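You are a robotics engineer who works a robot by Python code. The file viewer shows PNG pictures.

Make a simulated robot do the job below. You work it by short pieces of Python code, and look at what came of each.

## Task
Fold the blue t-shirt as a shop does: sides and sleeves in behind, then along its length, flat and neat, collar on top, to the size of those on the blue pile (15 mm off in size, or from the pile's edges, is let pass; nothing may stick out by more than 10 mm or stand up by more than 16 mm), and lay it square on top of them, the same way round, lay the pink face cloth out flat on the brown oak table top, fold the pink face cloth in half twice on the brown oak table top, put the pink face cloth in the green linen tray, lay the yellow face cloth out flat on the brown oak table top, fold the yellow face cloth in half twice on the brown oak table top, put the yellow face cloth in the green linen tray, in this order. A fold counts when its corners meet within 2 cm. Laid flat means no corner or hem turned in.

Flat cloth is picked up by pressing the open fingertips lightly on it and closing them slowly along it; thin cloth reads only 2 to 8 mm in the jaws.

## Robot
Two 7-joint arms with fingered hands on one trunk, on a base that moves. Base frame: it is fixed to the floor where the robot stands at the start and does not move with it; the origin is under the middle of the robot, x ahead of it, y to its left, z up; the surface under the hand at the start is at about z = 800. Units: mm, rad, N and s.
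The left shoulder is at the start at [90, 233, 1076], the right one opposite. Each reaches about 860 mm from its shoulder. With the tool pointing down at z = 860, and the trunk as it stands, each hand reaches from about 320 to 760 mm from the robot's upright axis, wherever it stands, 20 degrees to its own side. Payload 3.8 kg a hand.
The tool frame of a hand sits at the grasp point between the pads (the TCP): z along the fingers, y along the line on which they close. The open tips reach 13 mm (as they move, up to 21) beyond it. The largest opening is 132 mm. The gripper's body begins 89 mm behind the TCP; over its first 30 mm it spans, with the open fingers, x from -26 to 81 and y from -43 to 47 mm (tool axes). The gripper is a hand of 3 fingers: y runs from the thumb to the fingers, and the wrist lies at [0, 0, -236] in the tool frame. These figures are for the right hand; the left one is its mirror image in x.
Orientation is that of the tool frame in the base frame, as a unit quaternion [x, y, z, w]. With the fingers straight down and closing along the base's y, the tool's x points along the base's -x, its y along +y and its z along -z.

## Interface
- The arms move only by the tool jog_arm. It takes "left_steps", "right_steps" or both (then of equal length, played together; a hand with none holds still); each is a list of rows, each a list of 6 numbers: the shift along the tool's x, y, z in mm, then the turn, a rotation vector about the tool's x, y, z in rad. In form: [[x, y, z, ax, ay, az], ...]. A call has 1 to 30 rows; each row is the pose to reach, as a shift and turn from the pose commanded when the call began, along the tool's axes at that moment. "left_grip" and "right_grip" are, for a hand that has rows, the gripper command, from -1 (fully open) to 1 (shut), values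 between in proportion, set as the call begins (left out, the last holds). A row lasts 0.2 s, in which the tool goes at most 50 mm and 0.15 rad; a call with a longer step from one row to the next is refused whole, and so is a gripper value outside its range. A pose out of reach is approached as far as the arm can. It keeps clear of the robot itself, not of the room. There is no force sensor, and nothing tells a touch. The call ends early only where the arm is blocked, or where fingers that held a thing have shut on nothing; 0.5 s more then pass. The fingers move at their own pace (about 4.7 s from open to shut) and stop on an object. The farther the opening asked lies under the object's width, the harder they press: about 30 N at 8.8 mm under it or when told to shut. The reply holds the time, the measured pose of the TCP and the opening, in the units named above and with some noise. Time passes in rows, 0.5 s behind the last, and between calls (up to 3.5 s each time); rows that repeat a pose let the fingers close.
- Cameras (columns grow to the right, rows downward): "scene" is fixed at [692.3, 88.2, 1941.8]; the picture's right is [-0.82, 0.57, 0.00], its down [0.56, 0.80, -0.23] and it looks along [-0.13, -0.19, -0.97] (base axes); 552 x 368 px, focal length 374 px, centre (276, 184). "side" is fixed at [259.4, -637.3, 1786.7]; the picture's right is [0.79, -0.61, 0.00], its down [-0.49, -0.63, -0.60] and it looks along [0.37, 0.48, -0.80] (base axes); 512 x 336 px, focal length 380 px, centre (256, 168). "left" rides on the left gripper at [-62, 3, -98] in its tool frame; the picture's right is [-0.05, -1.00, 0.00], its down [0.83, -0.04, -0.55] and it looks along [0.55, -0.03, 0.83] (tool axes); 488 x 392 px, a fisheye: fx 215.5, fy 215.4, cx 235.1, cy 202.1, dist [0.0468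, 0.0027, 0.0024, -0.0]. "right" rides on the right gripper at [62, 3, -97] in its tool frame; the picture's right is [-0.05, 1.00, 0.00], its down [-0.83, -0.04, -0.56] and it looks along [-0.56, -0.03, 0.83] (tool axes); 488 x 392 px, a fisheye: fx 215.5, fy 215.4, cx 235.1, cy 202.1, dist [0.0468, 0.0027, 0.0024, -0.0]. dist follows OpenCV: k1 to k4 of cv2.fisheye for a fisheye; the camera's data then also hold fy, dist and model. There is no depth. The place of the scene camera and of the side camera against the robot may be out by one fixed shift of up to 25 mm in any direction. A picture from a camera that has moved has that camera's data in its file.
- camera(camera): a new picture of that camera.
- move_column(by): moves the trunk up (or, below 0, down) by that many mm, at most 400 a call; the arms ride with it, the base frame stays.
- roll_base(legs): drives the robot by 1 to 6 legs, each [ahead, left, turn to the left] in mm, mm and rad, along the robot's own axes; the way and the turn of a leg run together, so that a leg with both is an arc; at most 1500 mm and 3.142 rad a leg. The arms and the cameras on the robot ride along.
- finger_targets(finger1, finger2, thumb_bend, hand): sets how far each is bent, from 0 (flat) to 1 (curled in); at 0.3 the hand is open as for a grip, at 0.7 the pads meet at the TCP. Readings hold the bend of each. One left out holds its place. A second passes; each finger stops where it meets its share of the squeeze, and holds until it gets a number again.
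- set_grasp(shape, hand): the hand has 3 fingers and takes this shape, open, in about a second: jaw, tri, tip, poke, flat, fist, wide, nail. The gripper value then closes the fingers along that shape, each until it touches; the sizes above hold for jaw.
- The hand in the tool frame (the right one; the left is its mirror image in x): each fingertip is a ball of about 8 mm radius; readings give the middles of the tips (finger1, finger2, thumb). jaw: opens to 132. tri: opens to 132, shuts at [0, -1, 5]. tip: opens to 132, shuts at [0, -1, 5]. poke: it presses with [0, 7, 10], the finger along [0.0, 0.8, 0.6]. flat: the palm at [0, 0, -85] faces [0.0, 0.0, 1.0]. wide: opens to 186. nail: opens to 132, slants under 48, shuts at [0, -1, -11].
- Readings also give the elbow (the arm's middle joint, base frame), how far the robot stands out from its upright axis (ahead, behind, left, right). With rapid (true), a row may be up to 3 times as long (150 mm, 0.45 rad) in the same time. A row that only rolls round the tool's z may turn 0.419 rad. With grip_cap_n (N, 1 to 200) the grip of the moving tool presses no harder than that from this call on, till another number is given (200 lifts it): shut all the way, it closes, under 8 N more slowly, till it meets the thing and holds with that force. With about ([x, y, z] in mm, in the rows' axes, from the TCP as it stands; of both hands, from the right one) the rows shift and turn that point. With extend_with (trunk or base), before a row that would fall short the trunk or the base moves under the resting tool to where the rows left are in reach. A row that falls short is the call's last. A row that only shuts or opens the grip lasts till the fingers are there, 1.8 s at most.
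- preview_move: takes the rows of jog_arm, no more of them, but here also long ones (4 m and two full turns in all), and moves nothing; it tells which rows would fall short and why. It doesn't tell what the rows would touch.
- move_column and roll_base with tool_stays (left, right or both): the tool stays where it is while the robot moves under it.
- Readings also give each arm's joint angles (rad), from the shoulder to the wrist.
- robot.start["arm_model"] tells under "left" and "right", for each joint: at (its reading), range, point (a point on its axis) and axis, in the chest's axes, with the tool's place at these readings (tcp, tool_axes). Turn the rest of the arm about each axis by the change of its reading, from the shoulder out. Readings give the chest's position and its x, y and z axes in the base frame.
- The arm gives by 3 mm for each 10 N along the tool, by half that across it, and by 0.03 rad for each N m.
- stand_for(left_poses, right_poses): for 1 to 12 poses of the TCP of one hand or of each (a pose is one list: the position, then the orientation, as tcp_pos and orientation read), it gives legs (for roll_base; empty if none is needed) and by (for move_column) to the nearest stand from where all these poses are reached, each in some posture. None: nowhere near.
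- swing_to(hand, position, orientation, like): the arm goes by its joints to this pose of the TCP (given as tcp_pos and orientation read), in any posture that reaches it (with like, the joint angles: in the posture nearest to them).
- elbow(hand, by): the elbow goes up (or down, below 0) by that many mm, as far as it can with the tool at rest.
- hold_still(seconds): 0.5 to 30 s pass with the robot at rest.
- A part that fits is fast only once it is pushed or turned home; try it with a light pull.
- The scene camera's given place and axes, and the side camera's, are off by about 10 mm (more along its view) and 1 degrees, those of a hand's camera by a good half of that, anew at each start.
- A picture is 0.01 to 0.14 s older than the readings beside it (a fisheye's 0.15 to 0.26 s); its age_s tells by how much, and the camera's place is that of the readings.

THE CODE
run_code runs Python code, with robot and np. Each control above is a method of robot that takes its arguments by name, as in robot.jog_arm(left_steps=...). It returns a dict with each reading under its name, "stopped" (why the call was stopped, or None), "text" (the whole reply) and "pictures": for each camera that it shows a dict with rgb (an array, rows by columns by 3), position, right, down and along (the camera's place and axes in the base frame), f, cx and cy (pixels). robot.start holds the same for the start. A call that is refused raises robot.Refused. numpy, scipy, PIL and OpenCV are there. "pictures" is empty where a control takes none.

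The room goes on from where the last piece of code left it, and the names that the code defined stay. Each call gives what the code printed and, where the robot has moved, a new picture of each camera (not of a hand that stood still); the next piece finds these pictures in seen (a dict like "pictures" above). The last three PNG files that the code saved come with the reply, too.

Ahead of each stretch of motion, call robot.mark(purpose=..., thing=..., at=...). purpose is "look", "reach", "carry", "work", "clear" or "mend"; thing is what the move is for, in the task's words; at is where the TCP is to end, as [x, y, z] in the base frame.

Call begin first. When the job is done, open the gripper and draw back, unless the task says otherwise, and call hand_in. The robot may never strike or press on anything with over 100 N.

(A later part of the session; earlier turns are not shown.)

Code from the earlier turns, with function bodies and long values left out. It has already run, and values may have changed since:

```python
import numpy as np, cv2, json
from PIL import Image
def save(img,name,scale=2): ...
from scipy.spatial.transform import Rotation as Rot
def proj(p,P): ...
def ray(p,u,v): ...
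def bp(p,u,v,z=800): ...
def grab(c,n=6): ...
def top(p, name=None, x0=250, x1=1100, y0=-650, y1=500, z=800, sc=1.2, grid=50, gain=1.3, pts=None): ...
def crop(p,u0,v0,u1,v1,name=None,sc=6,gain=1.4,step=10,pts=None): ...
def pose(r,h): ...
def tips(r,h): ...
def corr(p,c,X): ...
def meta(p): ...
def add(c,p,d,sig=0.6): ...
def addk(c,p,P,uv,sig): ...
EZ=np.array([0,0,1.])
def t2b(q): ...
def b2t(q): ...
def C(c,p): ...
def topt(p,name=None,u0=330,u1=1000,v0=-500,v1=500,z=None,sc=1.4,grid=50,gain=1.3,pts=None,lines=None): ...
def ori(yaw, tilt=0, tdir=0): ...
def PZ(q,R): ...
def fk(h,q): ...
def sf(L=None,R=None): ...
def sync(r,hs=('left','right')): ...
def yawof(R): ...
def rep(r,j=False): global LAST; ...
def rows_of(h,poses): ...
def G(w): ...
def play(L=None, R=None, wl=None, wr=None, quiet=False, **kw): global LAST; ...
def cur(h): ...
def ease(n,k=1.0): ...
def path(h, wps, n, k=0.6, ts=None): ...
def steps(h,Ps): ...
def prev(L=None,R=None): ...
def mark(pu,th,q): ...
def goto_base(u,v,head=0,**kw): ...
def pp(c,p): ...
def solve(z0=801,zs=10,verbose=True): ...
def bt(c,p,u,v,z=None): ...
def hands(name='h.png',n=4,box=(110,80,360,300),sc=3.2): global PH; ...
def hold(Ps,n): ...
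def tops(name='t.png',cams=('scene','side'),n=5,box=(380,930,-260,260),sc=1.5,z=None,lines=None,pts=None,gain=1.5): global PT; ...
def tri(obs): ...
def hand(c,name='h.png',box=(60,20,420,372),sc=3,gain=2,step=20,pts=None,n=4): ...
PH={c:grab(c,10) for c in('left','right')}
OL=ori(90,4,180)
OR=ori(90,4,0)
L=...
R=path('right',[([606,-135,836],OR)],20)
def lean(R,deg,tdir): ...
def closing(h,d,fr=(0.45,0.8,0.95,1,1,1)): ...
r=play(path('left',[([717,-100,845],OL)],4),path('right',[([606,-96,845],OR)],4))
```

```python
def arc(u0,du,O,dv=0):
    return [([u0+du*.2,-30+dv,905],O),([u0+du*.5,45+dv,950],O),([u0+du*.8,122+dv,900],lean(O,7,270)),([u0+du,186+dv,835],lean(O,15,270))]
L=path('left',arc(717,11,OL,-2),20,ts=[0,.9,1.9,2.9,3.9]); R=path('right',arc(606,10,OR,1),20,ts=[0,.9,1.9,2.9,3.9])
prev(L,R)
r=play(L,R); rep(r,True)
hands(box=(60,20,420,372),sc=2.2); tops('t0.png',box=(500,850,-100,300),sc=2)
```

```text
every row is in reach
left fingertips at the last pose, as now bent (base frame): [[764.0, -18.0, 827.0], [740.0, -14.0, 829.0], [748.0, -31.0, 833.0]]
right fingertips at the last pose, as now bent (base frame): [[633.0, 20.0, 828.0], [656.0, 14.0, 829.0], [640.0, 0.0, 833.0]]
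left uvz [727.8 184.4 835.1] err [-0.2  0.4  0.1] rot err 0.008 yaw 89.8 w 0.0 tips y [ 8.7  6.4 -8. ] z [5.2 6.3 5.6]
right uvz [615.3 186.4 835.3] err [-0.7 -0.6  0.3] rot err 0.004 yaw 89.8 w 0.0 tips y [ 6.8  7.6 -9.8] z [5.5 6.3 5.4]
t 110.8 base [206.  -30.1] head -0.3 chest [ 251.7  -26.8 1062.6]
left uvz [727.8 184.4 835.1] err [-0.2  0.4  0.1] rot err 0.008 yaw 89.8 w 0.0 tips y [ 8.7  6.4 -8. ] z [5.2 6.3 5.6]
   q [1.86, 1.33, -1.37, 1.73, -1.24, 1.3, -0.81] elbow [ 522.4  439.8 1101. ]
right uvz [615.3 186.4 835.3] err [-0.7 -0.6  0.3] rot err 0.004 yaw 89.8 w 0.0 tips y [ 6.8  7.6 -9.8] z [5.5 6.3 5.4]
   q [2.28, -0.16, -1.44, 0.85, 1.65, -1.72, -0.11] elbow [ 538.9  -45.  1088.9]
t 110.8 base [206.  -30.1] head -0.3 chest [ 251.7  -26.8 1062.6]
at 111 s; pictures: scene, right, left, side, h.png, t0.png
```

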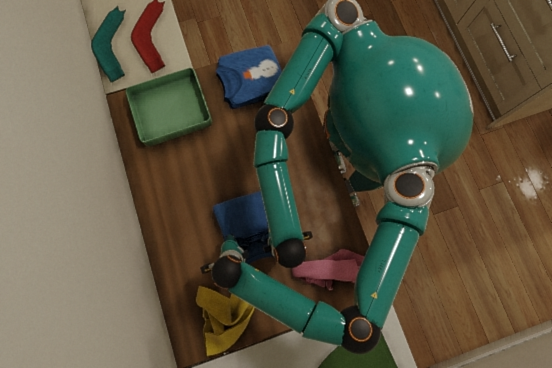

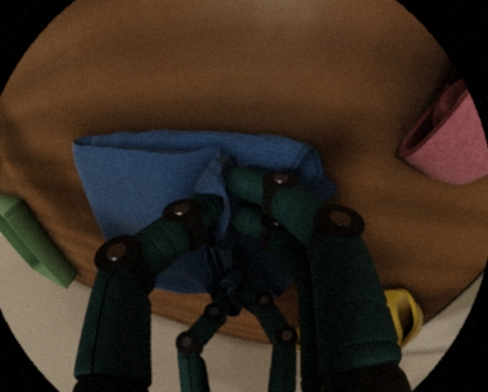

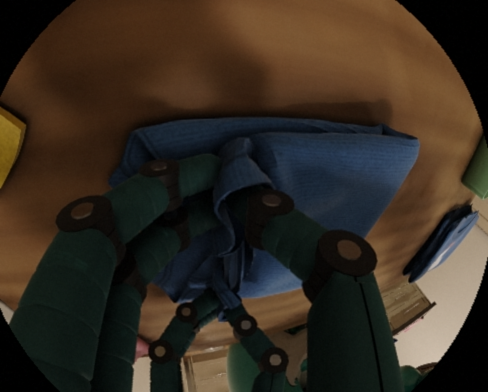

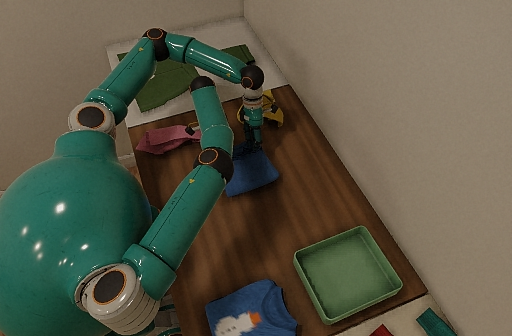

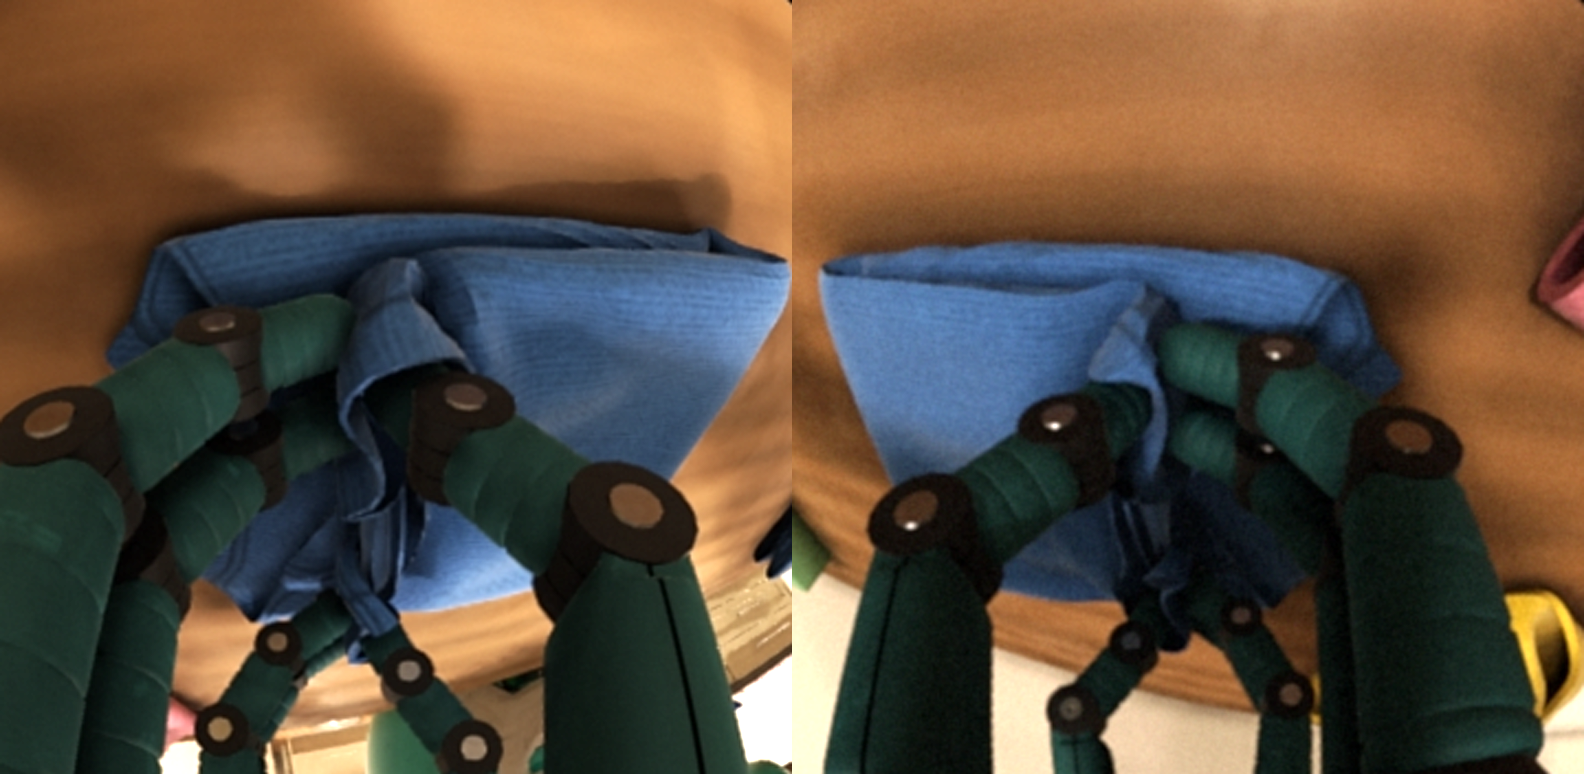

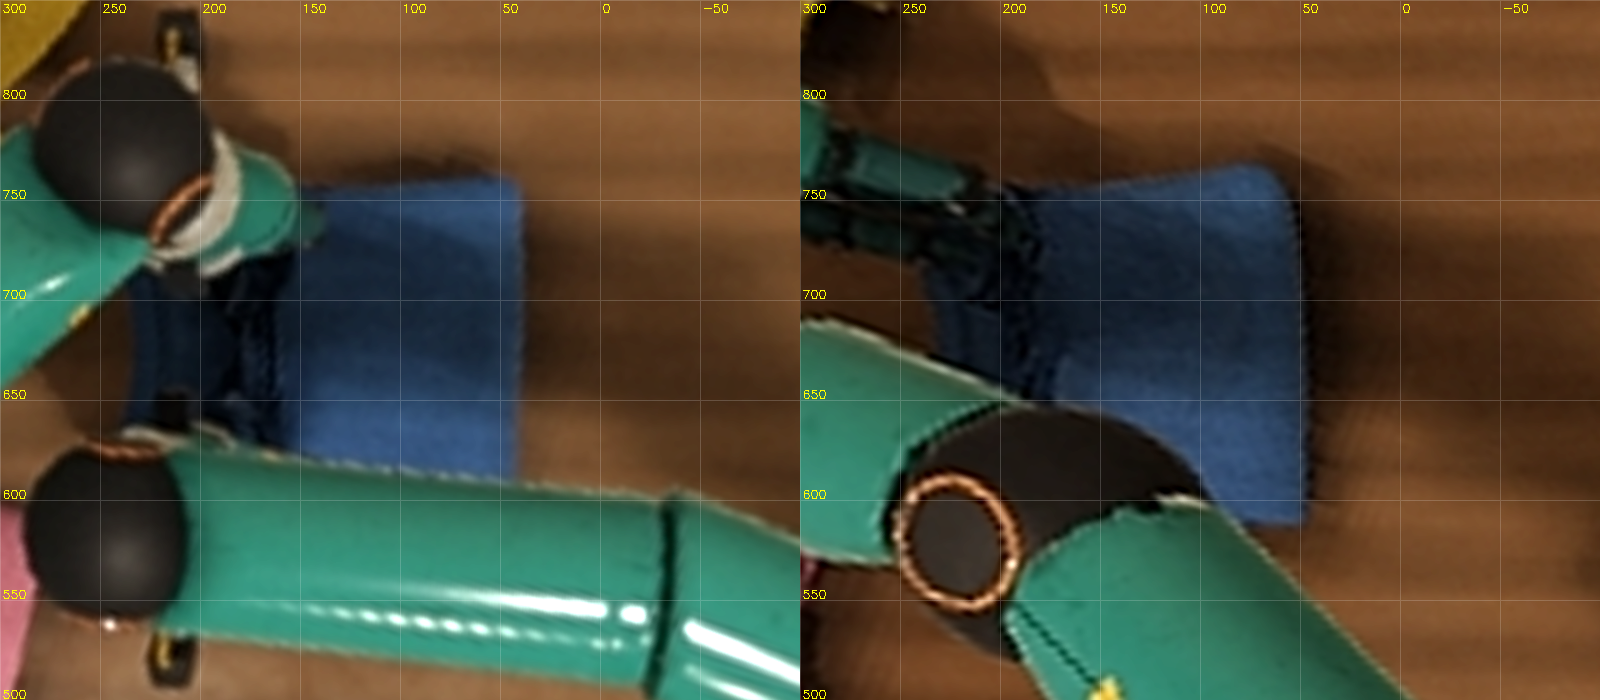

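```python
r=play(path('left',[([728,189,833],None)],1),path('right',[([616,192,833],None)],1),quiet=True)
mark('clear','blue t-shirt',[728,203,835])
r=play(hold(path('left',[([728,203,835],OL)],6,k=0),1),hold(path('right',[([616,206,835],OR)],6,k=0),1),wl=34,wr=34)
hands(box=(60,60,420,372),sc=2.2); tops('t0.png',box=(500,850,-100,300),sc=2)
```

```text
left uvz [728.2 203.3 835.9] err [0.2 0.3 0.9] rot err 0.007 yaw 89.9 w 34.6 tips y [ 25.   25.6 -26.6] z [4.6 4.9 4. ]
right uvz [615.1 205.9 835.7] err [-0.9 -0.1  0.7] rot err 0.004 yaw 89.9 w 35.3 tips y [ 25.3  25.  -26.3] z [5.1 5.6 4.4]
t 113.6 base [206. -30.] head -0.3 chest [ 251.7  -26.6 1062.3]
at 114 s; pictures: scene, right, left, side, h.png, t0.png
```

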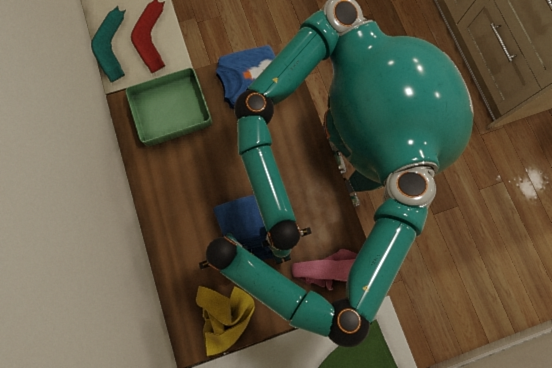

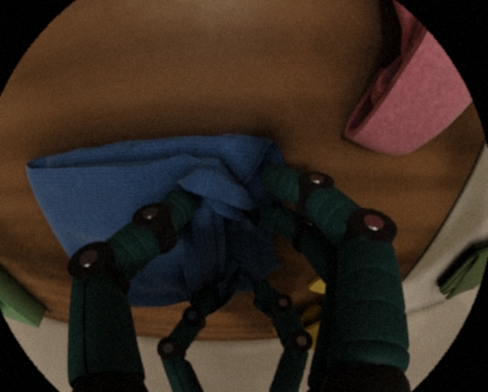

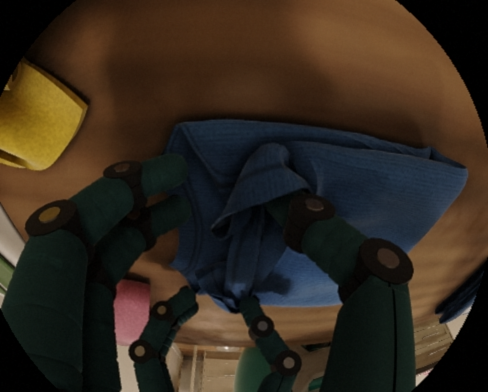

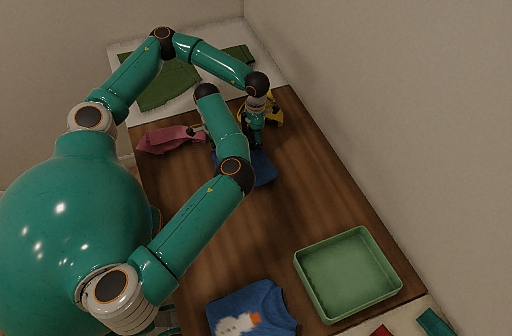

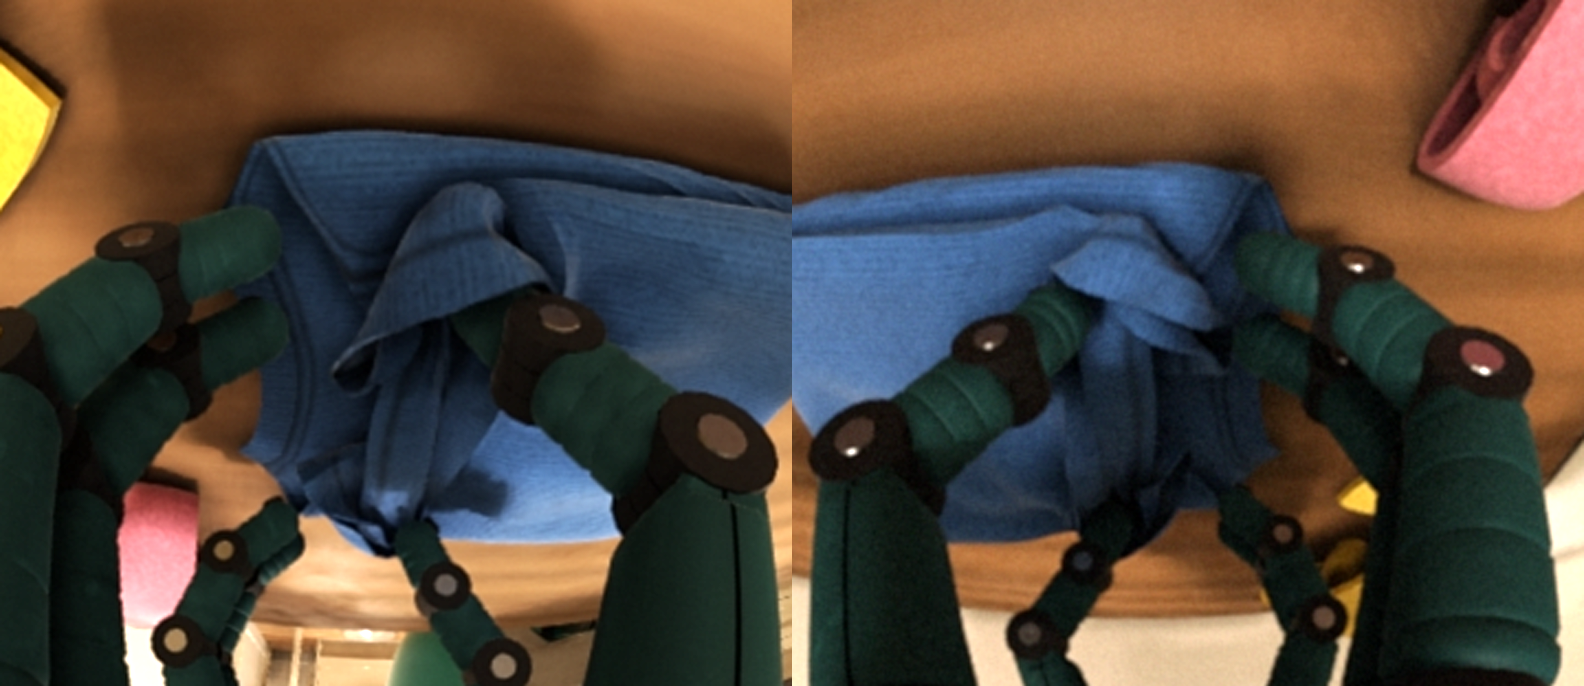

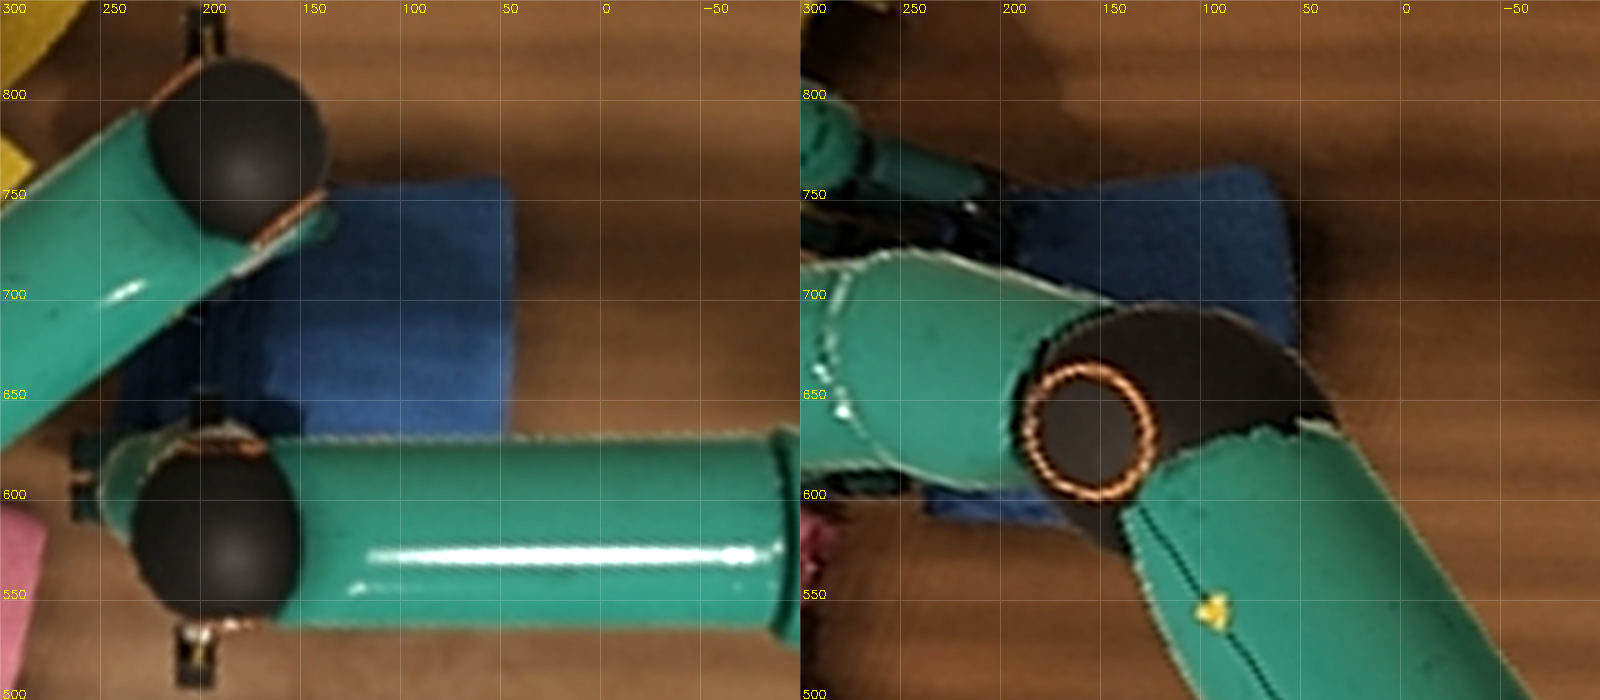

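```python
mark('work','blue t-shirt',[728,262,836])
TL=lean(OL,12,90); TR=lean(OR,12,90)
L=path('left',[([728,208,836],TL),([726,235,834],None),([726,262,832],None)],11,ts=[0,1,2,3],k=0.3)
R=path('right',[([617,210,835],TR),([621,236,833],None),([625,262,831],None)],11,ts=[0,1,2,3],k=0.3)
r=play(L,R)
hands(box=(60,60,420,372),sc=2.2); tops('t0.png',box=(500,850,-100,300),sc=2)
```

```text
left uvz [725.7 261.9 832.5] err [-0.3 -0.1  0.5] rot err 0.005 yaw 89.7 w 34.6 tips y [ 25.   25.6 -26.6] z [4.6 4.9 4. ]
right uvz [624.1 261.3 832. ] err [-0.9 -0.7  1. ] rot err 0.005 yaw 89.9 w 35.3 tips y [ 25.3  25.  -26.3] z [5.1 5.6 4.4]
t 116.3 base [206. -30.] head -0.3 chest [ 251.7  -26.7 1062.3]
at 116 s; pictures: scene, right, left, side, h.png, t0.png
```

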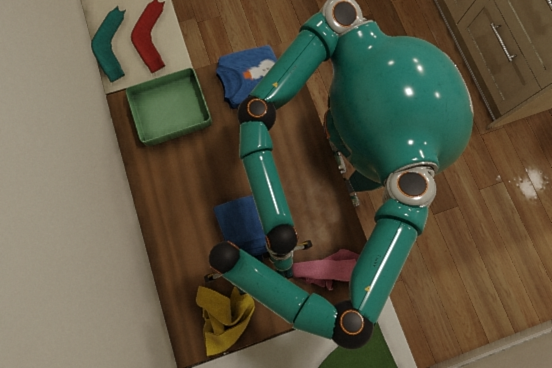

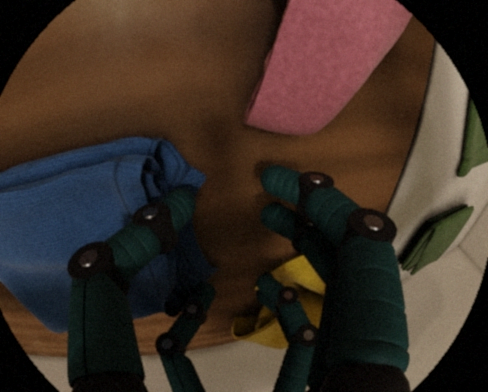

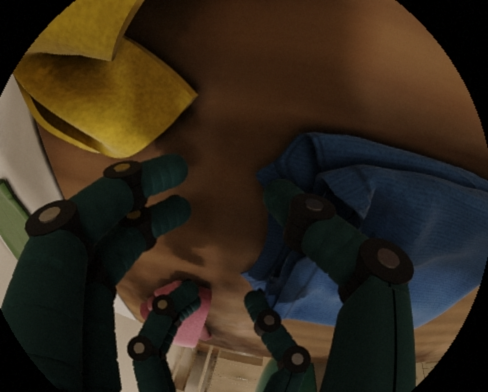

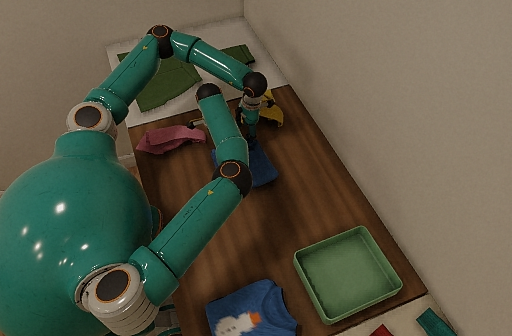

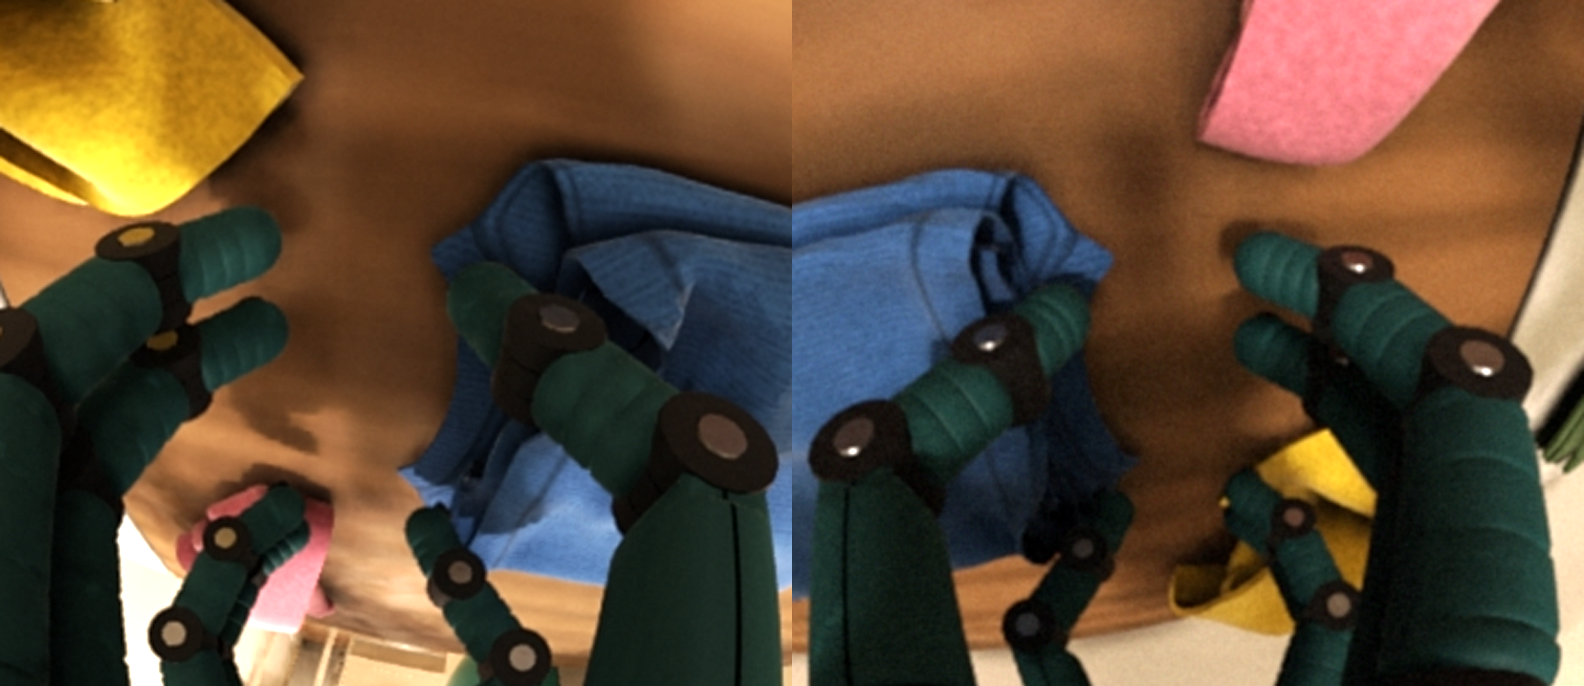

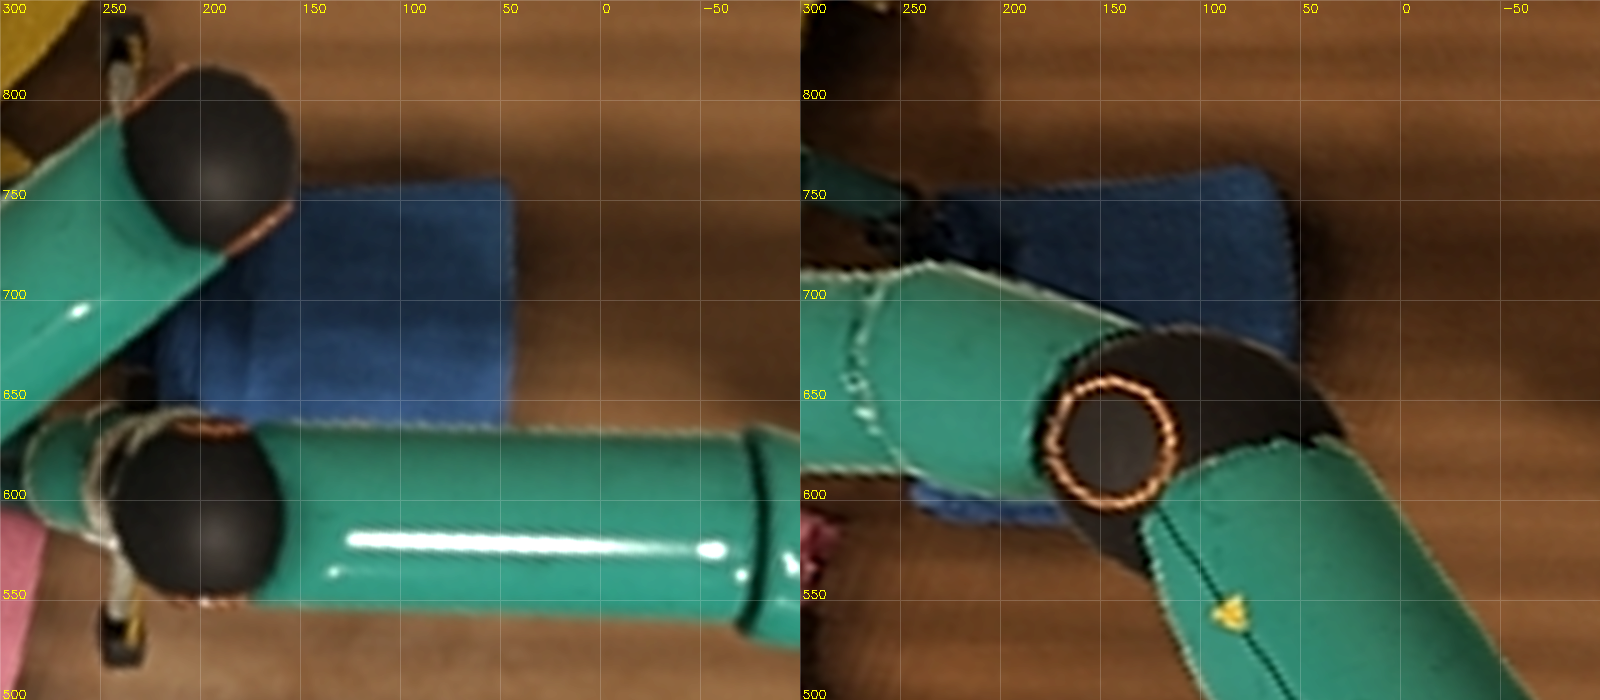

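```python
PH={c:grab(c,12) for c in('left','right')}
crop(PH['left'],230,110,450,340,'a.png',sc=5,gain=2.8,step=10)
crop(PH['right'],40,120,260,350,'b.png',sc=5,gain=3.5,step=10)
for uv in[(362,218),(376,188),(362,166),(318,178),(345,205)]:
    print(uv,[bt('left',PH['left'],*uv,z) for z in(815,822,830)])
```

```text
(362, 218) [array([714.4, 185.4, 815. ]), array([719.6, 189.5, 822. ]), array([725.5, 194.1, 830. ])]
(376, 188) [array([735.1, 185.6, 815. ]), array([738.8, 189.7, 822. ]), array([743. , 194.3, 830. ])]
(362, 166) [array([745.4, 197.9, 815. ]), array([748.4, 201.1, 822. ]), array([751.7, 204.7, 830. ])]
(318, 178) [array([734.3, 218. , 815. ]), array([738. , 219.7, 822. ]), array([742.3, 221.7, 830. ])]
(345, 205) [array([721. , 198.7, 815. ]), array([725.7, 201.8, 822. ]), array([731.1, 205.4, 830. ])]
at 116 s; pictures: a.png, b.png
```

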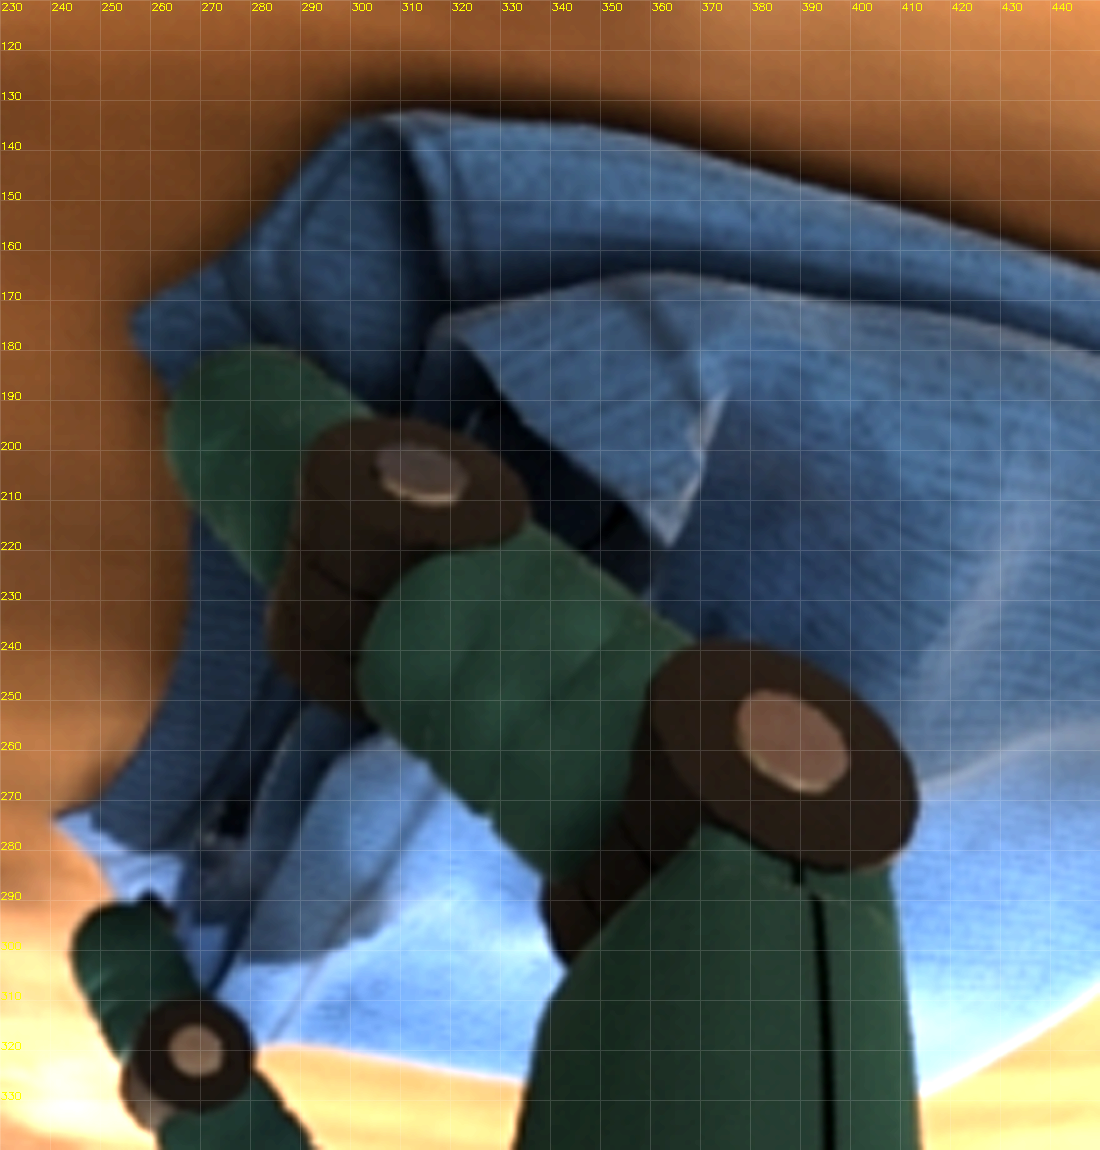

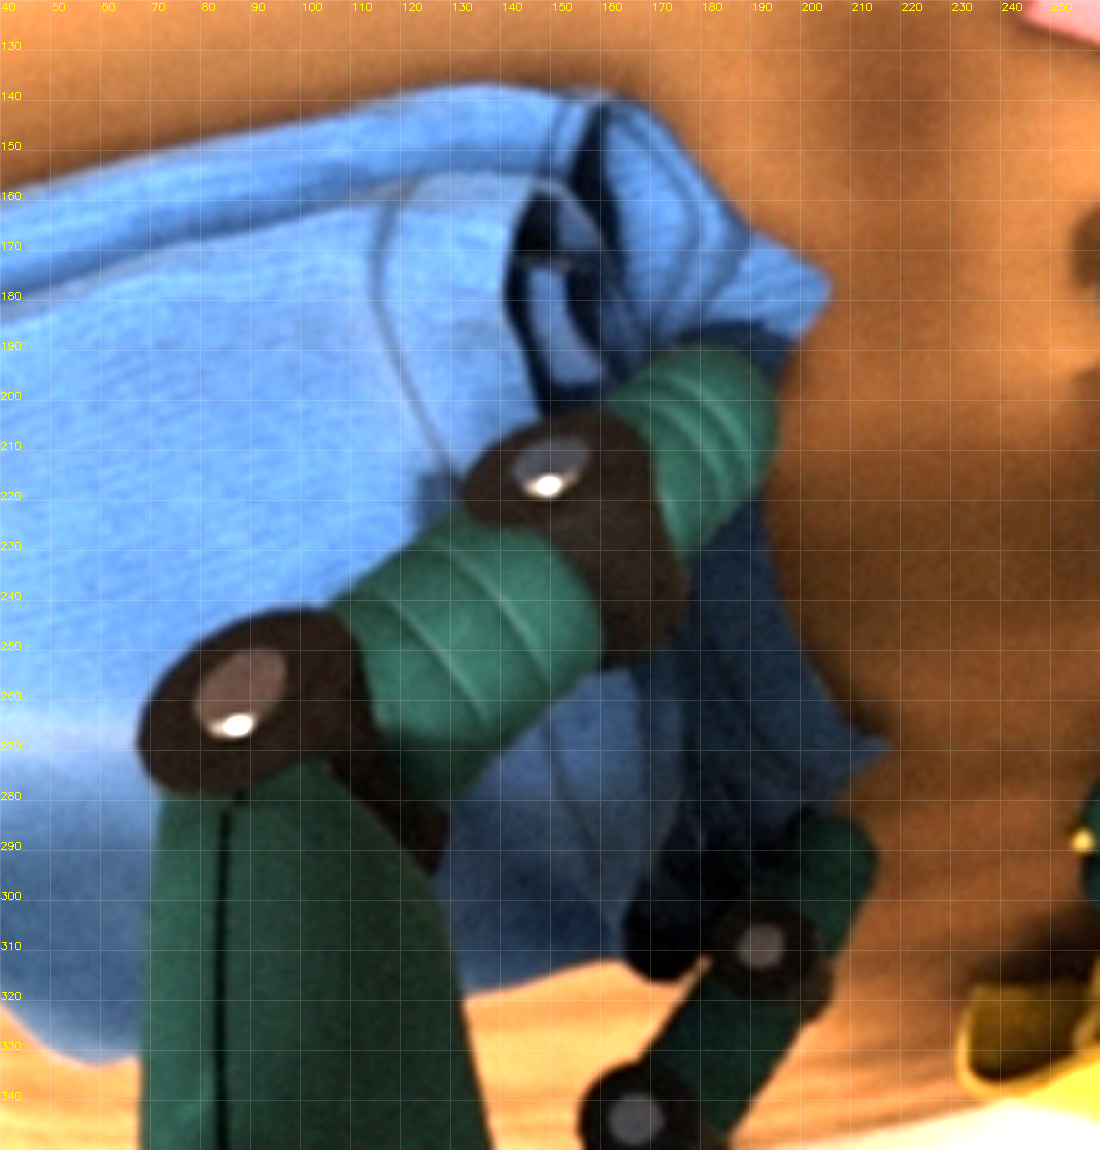

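```python
mark('mend','blue t-shirt',[733,258,832])
L=path('left',[([729,250,856],None),([733,215,858],None),([734,203,846],None),([734,208,835],None),([734,232,833],None),([734,258,831],None)],17,ts=[0,1,2,2.7,3.4,4.8,6.2],k=0.2)
r=play(L=L)
hand('left','a.png',box=(200,100,450,340),sc=4.5,gain=2.8,step=10,n=8)
hand('right','b.png',box=(40,120,260,350),sc=4.5,gain=3.5,step=10,n=8)
```

```text
left uvz [734.2 257.9 832. ] err [ 0.2 -0.1  1. ] rot err 0.004 yaw 89.8 w 34.0 tips y [ 25.   25.6 -25.6] z [4.6 4.9 4.3]
right uvz [624.2 261.1 832.1] err [-0.8 -0.9  1.1] rot err 0.007 yaw 89.9 w 35.3 tips y [ 25.3  25.  -26.3] z [5.1 5.6 4.4]
t 120.1 base [206. -30.] head -0.3 chest [ 251.8  -26.8 1063.2]
at 120 s; pictures: scene, left, side, a.png, b.png
```

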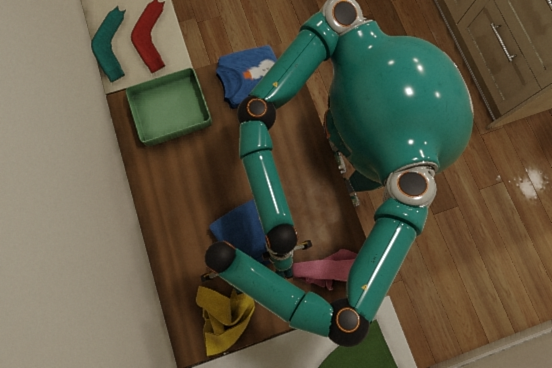

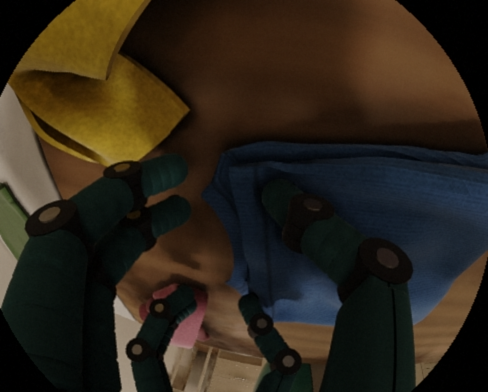

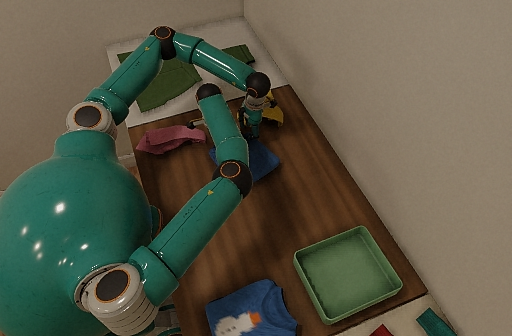

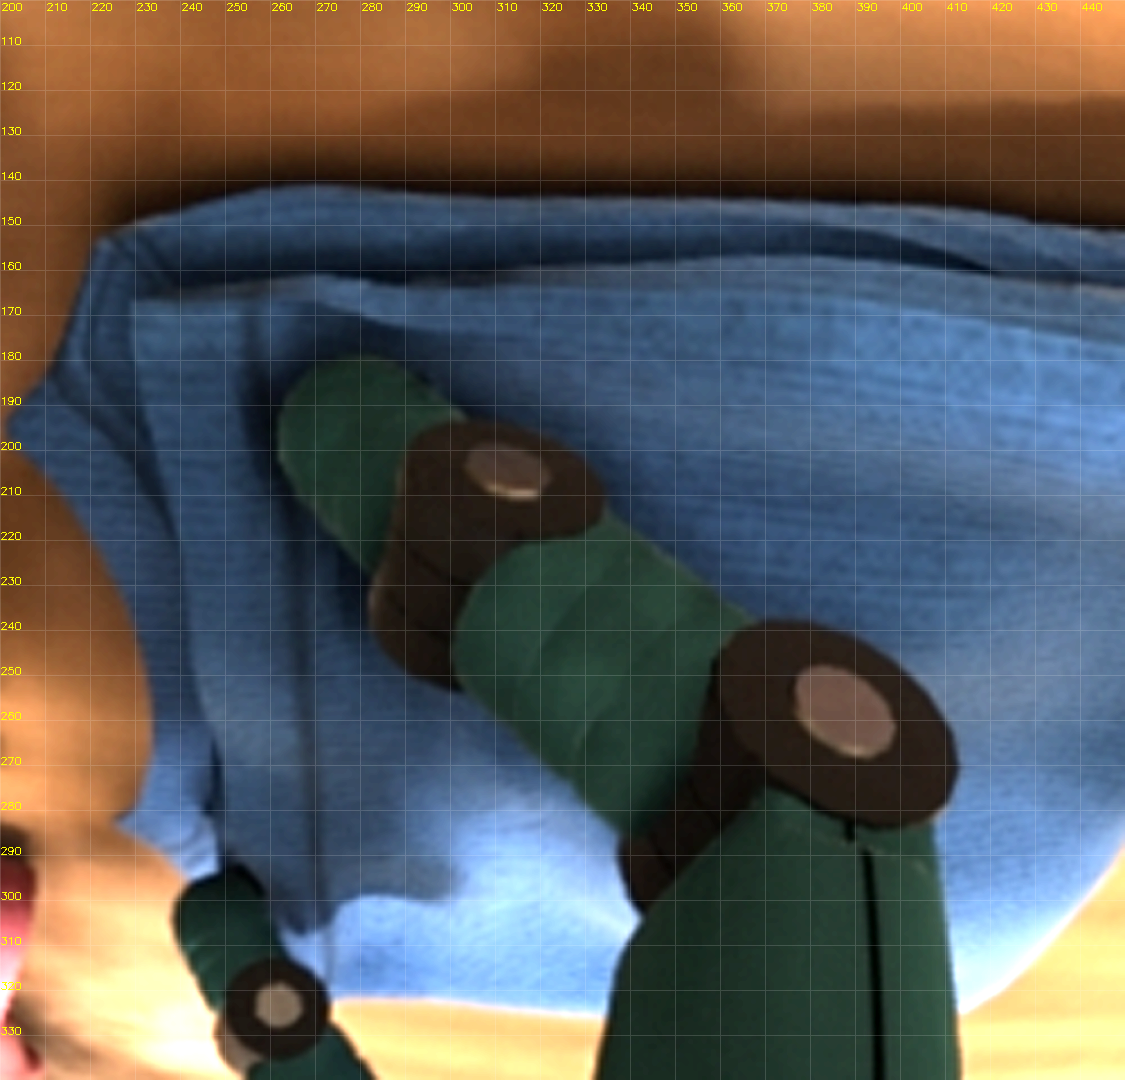

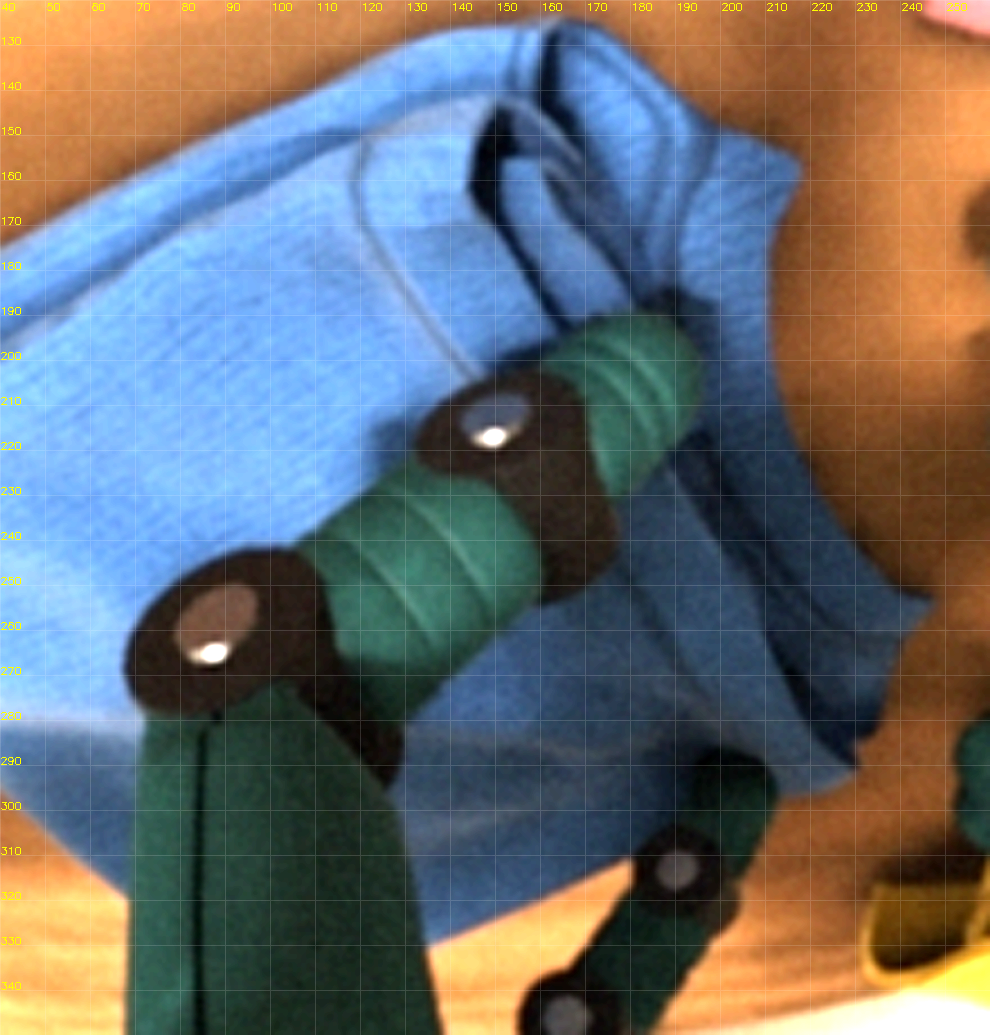

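```python
tops('t0.png',box=(550,820,0,320),sc=2.5,z=812,gain=2,n=8)
Image.fromarray(np.hstack([topt(C(c,PH[c]),None,560,790,110,310,z=808,sc=4,grid=20,gain=2.8) for c in('left','right')])).save('t.png')
print('far collar',b2t(tri([('left',PH['left'],(201,193)),('right',PH['right'],(248,253))])))
print('near collar',bt('right',PH['right'],218,157,803))
print('far hem corner',b2t(tri([('left',PH['left'],(229,166)),('right',PH['right'],(231,291))])))
print('far shoulder',bt('left',PH['left'],222,152,806),'near shoulder',bt('right',PH['right'],165,124,806),'near hem',bt('right',PH['right'],149,143,816))
```

```text
far collar [710.3 280.4 799.3]
near collar [609.5 261.1 803. ]
far hem corner [742.6 258.2 815.7]
far shoulder [745.3 266.  806. ] near shoulder [583.6 234.9 806. ] near hem [588.9 226.3 816. ]
at 120 s; pictures: t0.png, t.png
```

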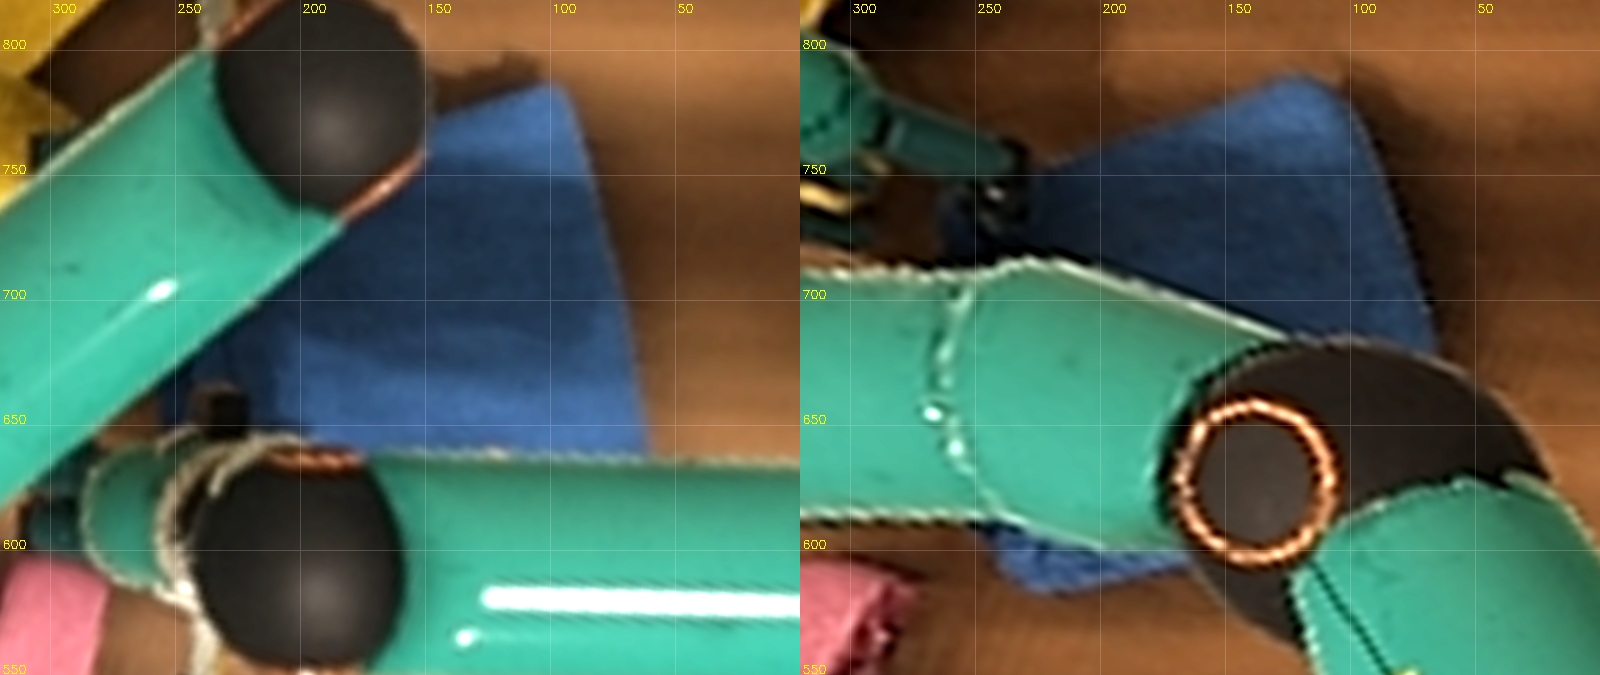

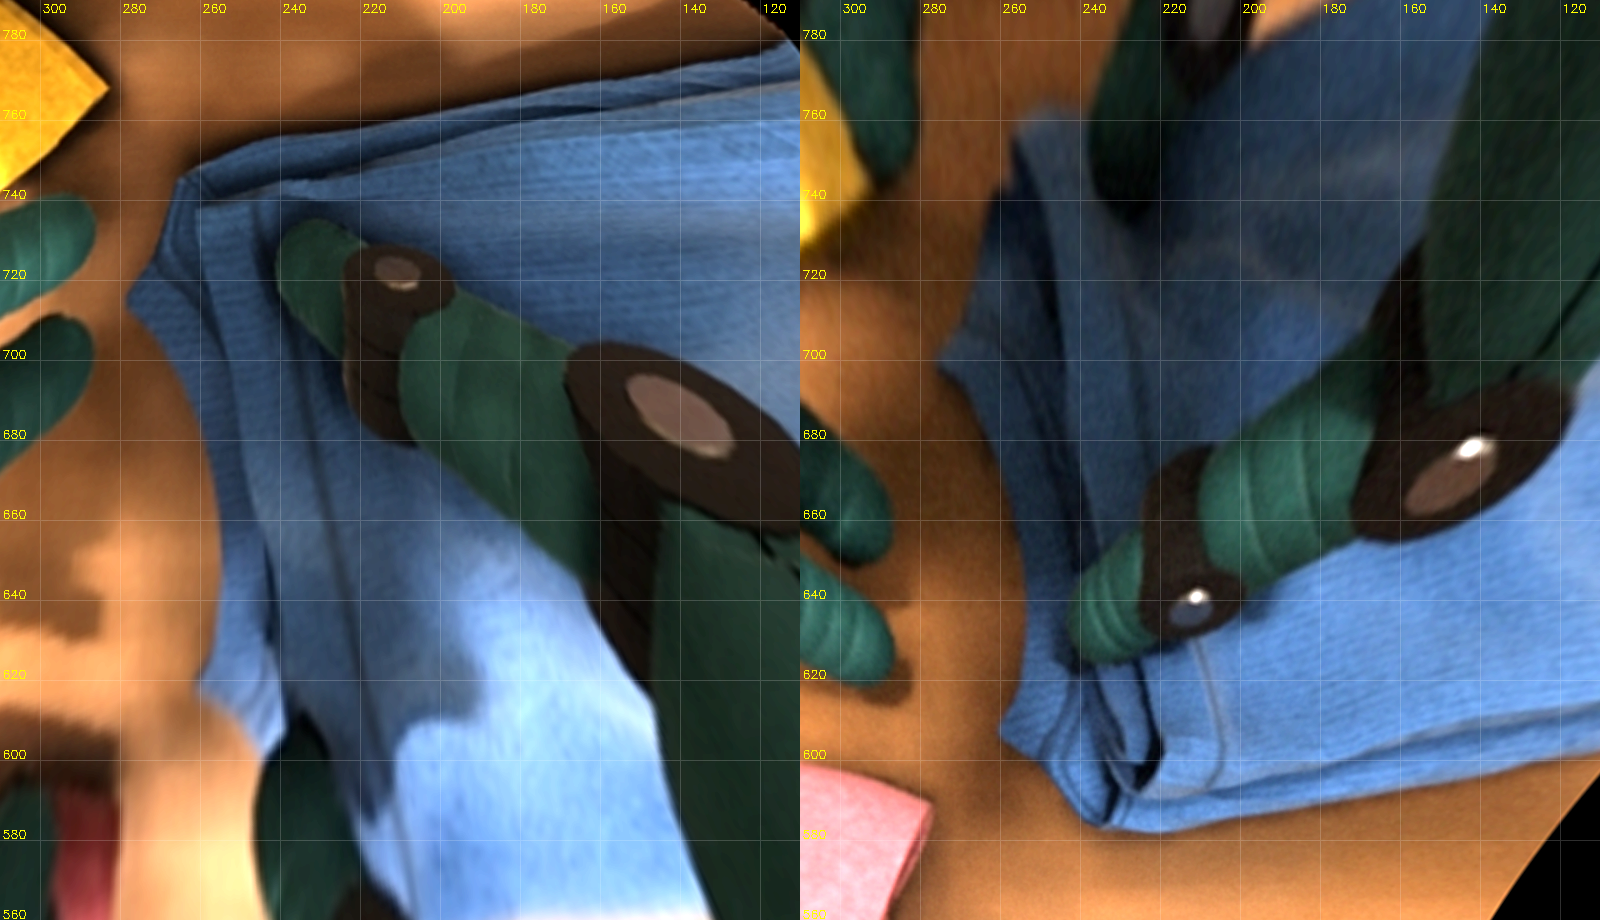

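```python
O=np.array([660,270.5,0]); A=np.radians(11); E=np.array([np.cos(A),np.sin(A),0]); N=np.array([-np.sin(A),np.cos(A),0])
zt={'left':801.,'right':799.6}; ee={'left':63,'right':-63}
def gp(h,n,dz,tau):
    R=lean(ori(101,3,191 if h=='left' else 11),tau,281)
    return O+E*ee[h]+N*n+EZ*(zt[h]+dz),R
L=path('left',[([730,262,846],None),gp('left',-24,36,11.5),gp('left',-24,17,11.5)],10,ts=[0,1,2.6,3.8])
R=path('right',[([620,256,846],None),gp('right',-24,36,11.5),gp('right',-24,17,11.5)],10,ts=[0,1,2.6,3.8])
print(steps('left',L),steps('right',R)); prev(L,R)
prev([gp('left',-41,16,16)],[gp('right',-41,16,16)])
```

```text
(np.float64(6.2519065672051966), 0.16782259535782987) (np.float64(13.714969496651463), 0.16784671933665532)
every row is in reach
left fingertips at the last pose, as now bent (base frame): [[783.0, 73.0, 808.0], [759.0, 75.0, 809.0], [767.0, 24.0, 820.0]]
right fingertips at the last pose, as now bent (base frame): [[633.0, 85.0, 807.0], [657.0, 83.0, 808.0], [641.0, 34.0, 818.0]]
every row is in reach
left fingertips at the last pose, as now bent (base frame): [[782.0, 55.0, 805.0], [758.0, 57.0, 806.0], [765.0, 7.0, 821.0]]
right fingertips at the last pose, as now bent (base frame): [[632.0, 67.0, 804.0], [656.0, 65.0, 805.0], [640.0, 18.0, 820.0]]
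at 120 s; pictures: scene, side
```

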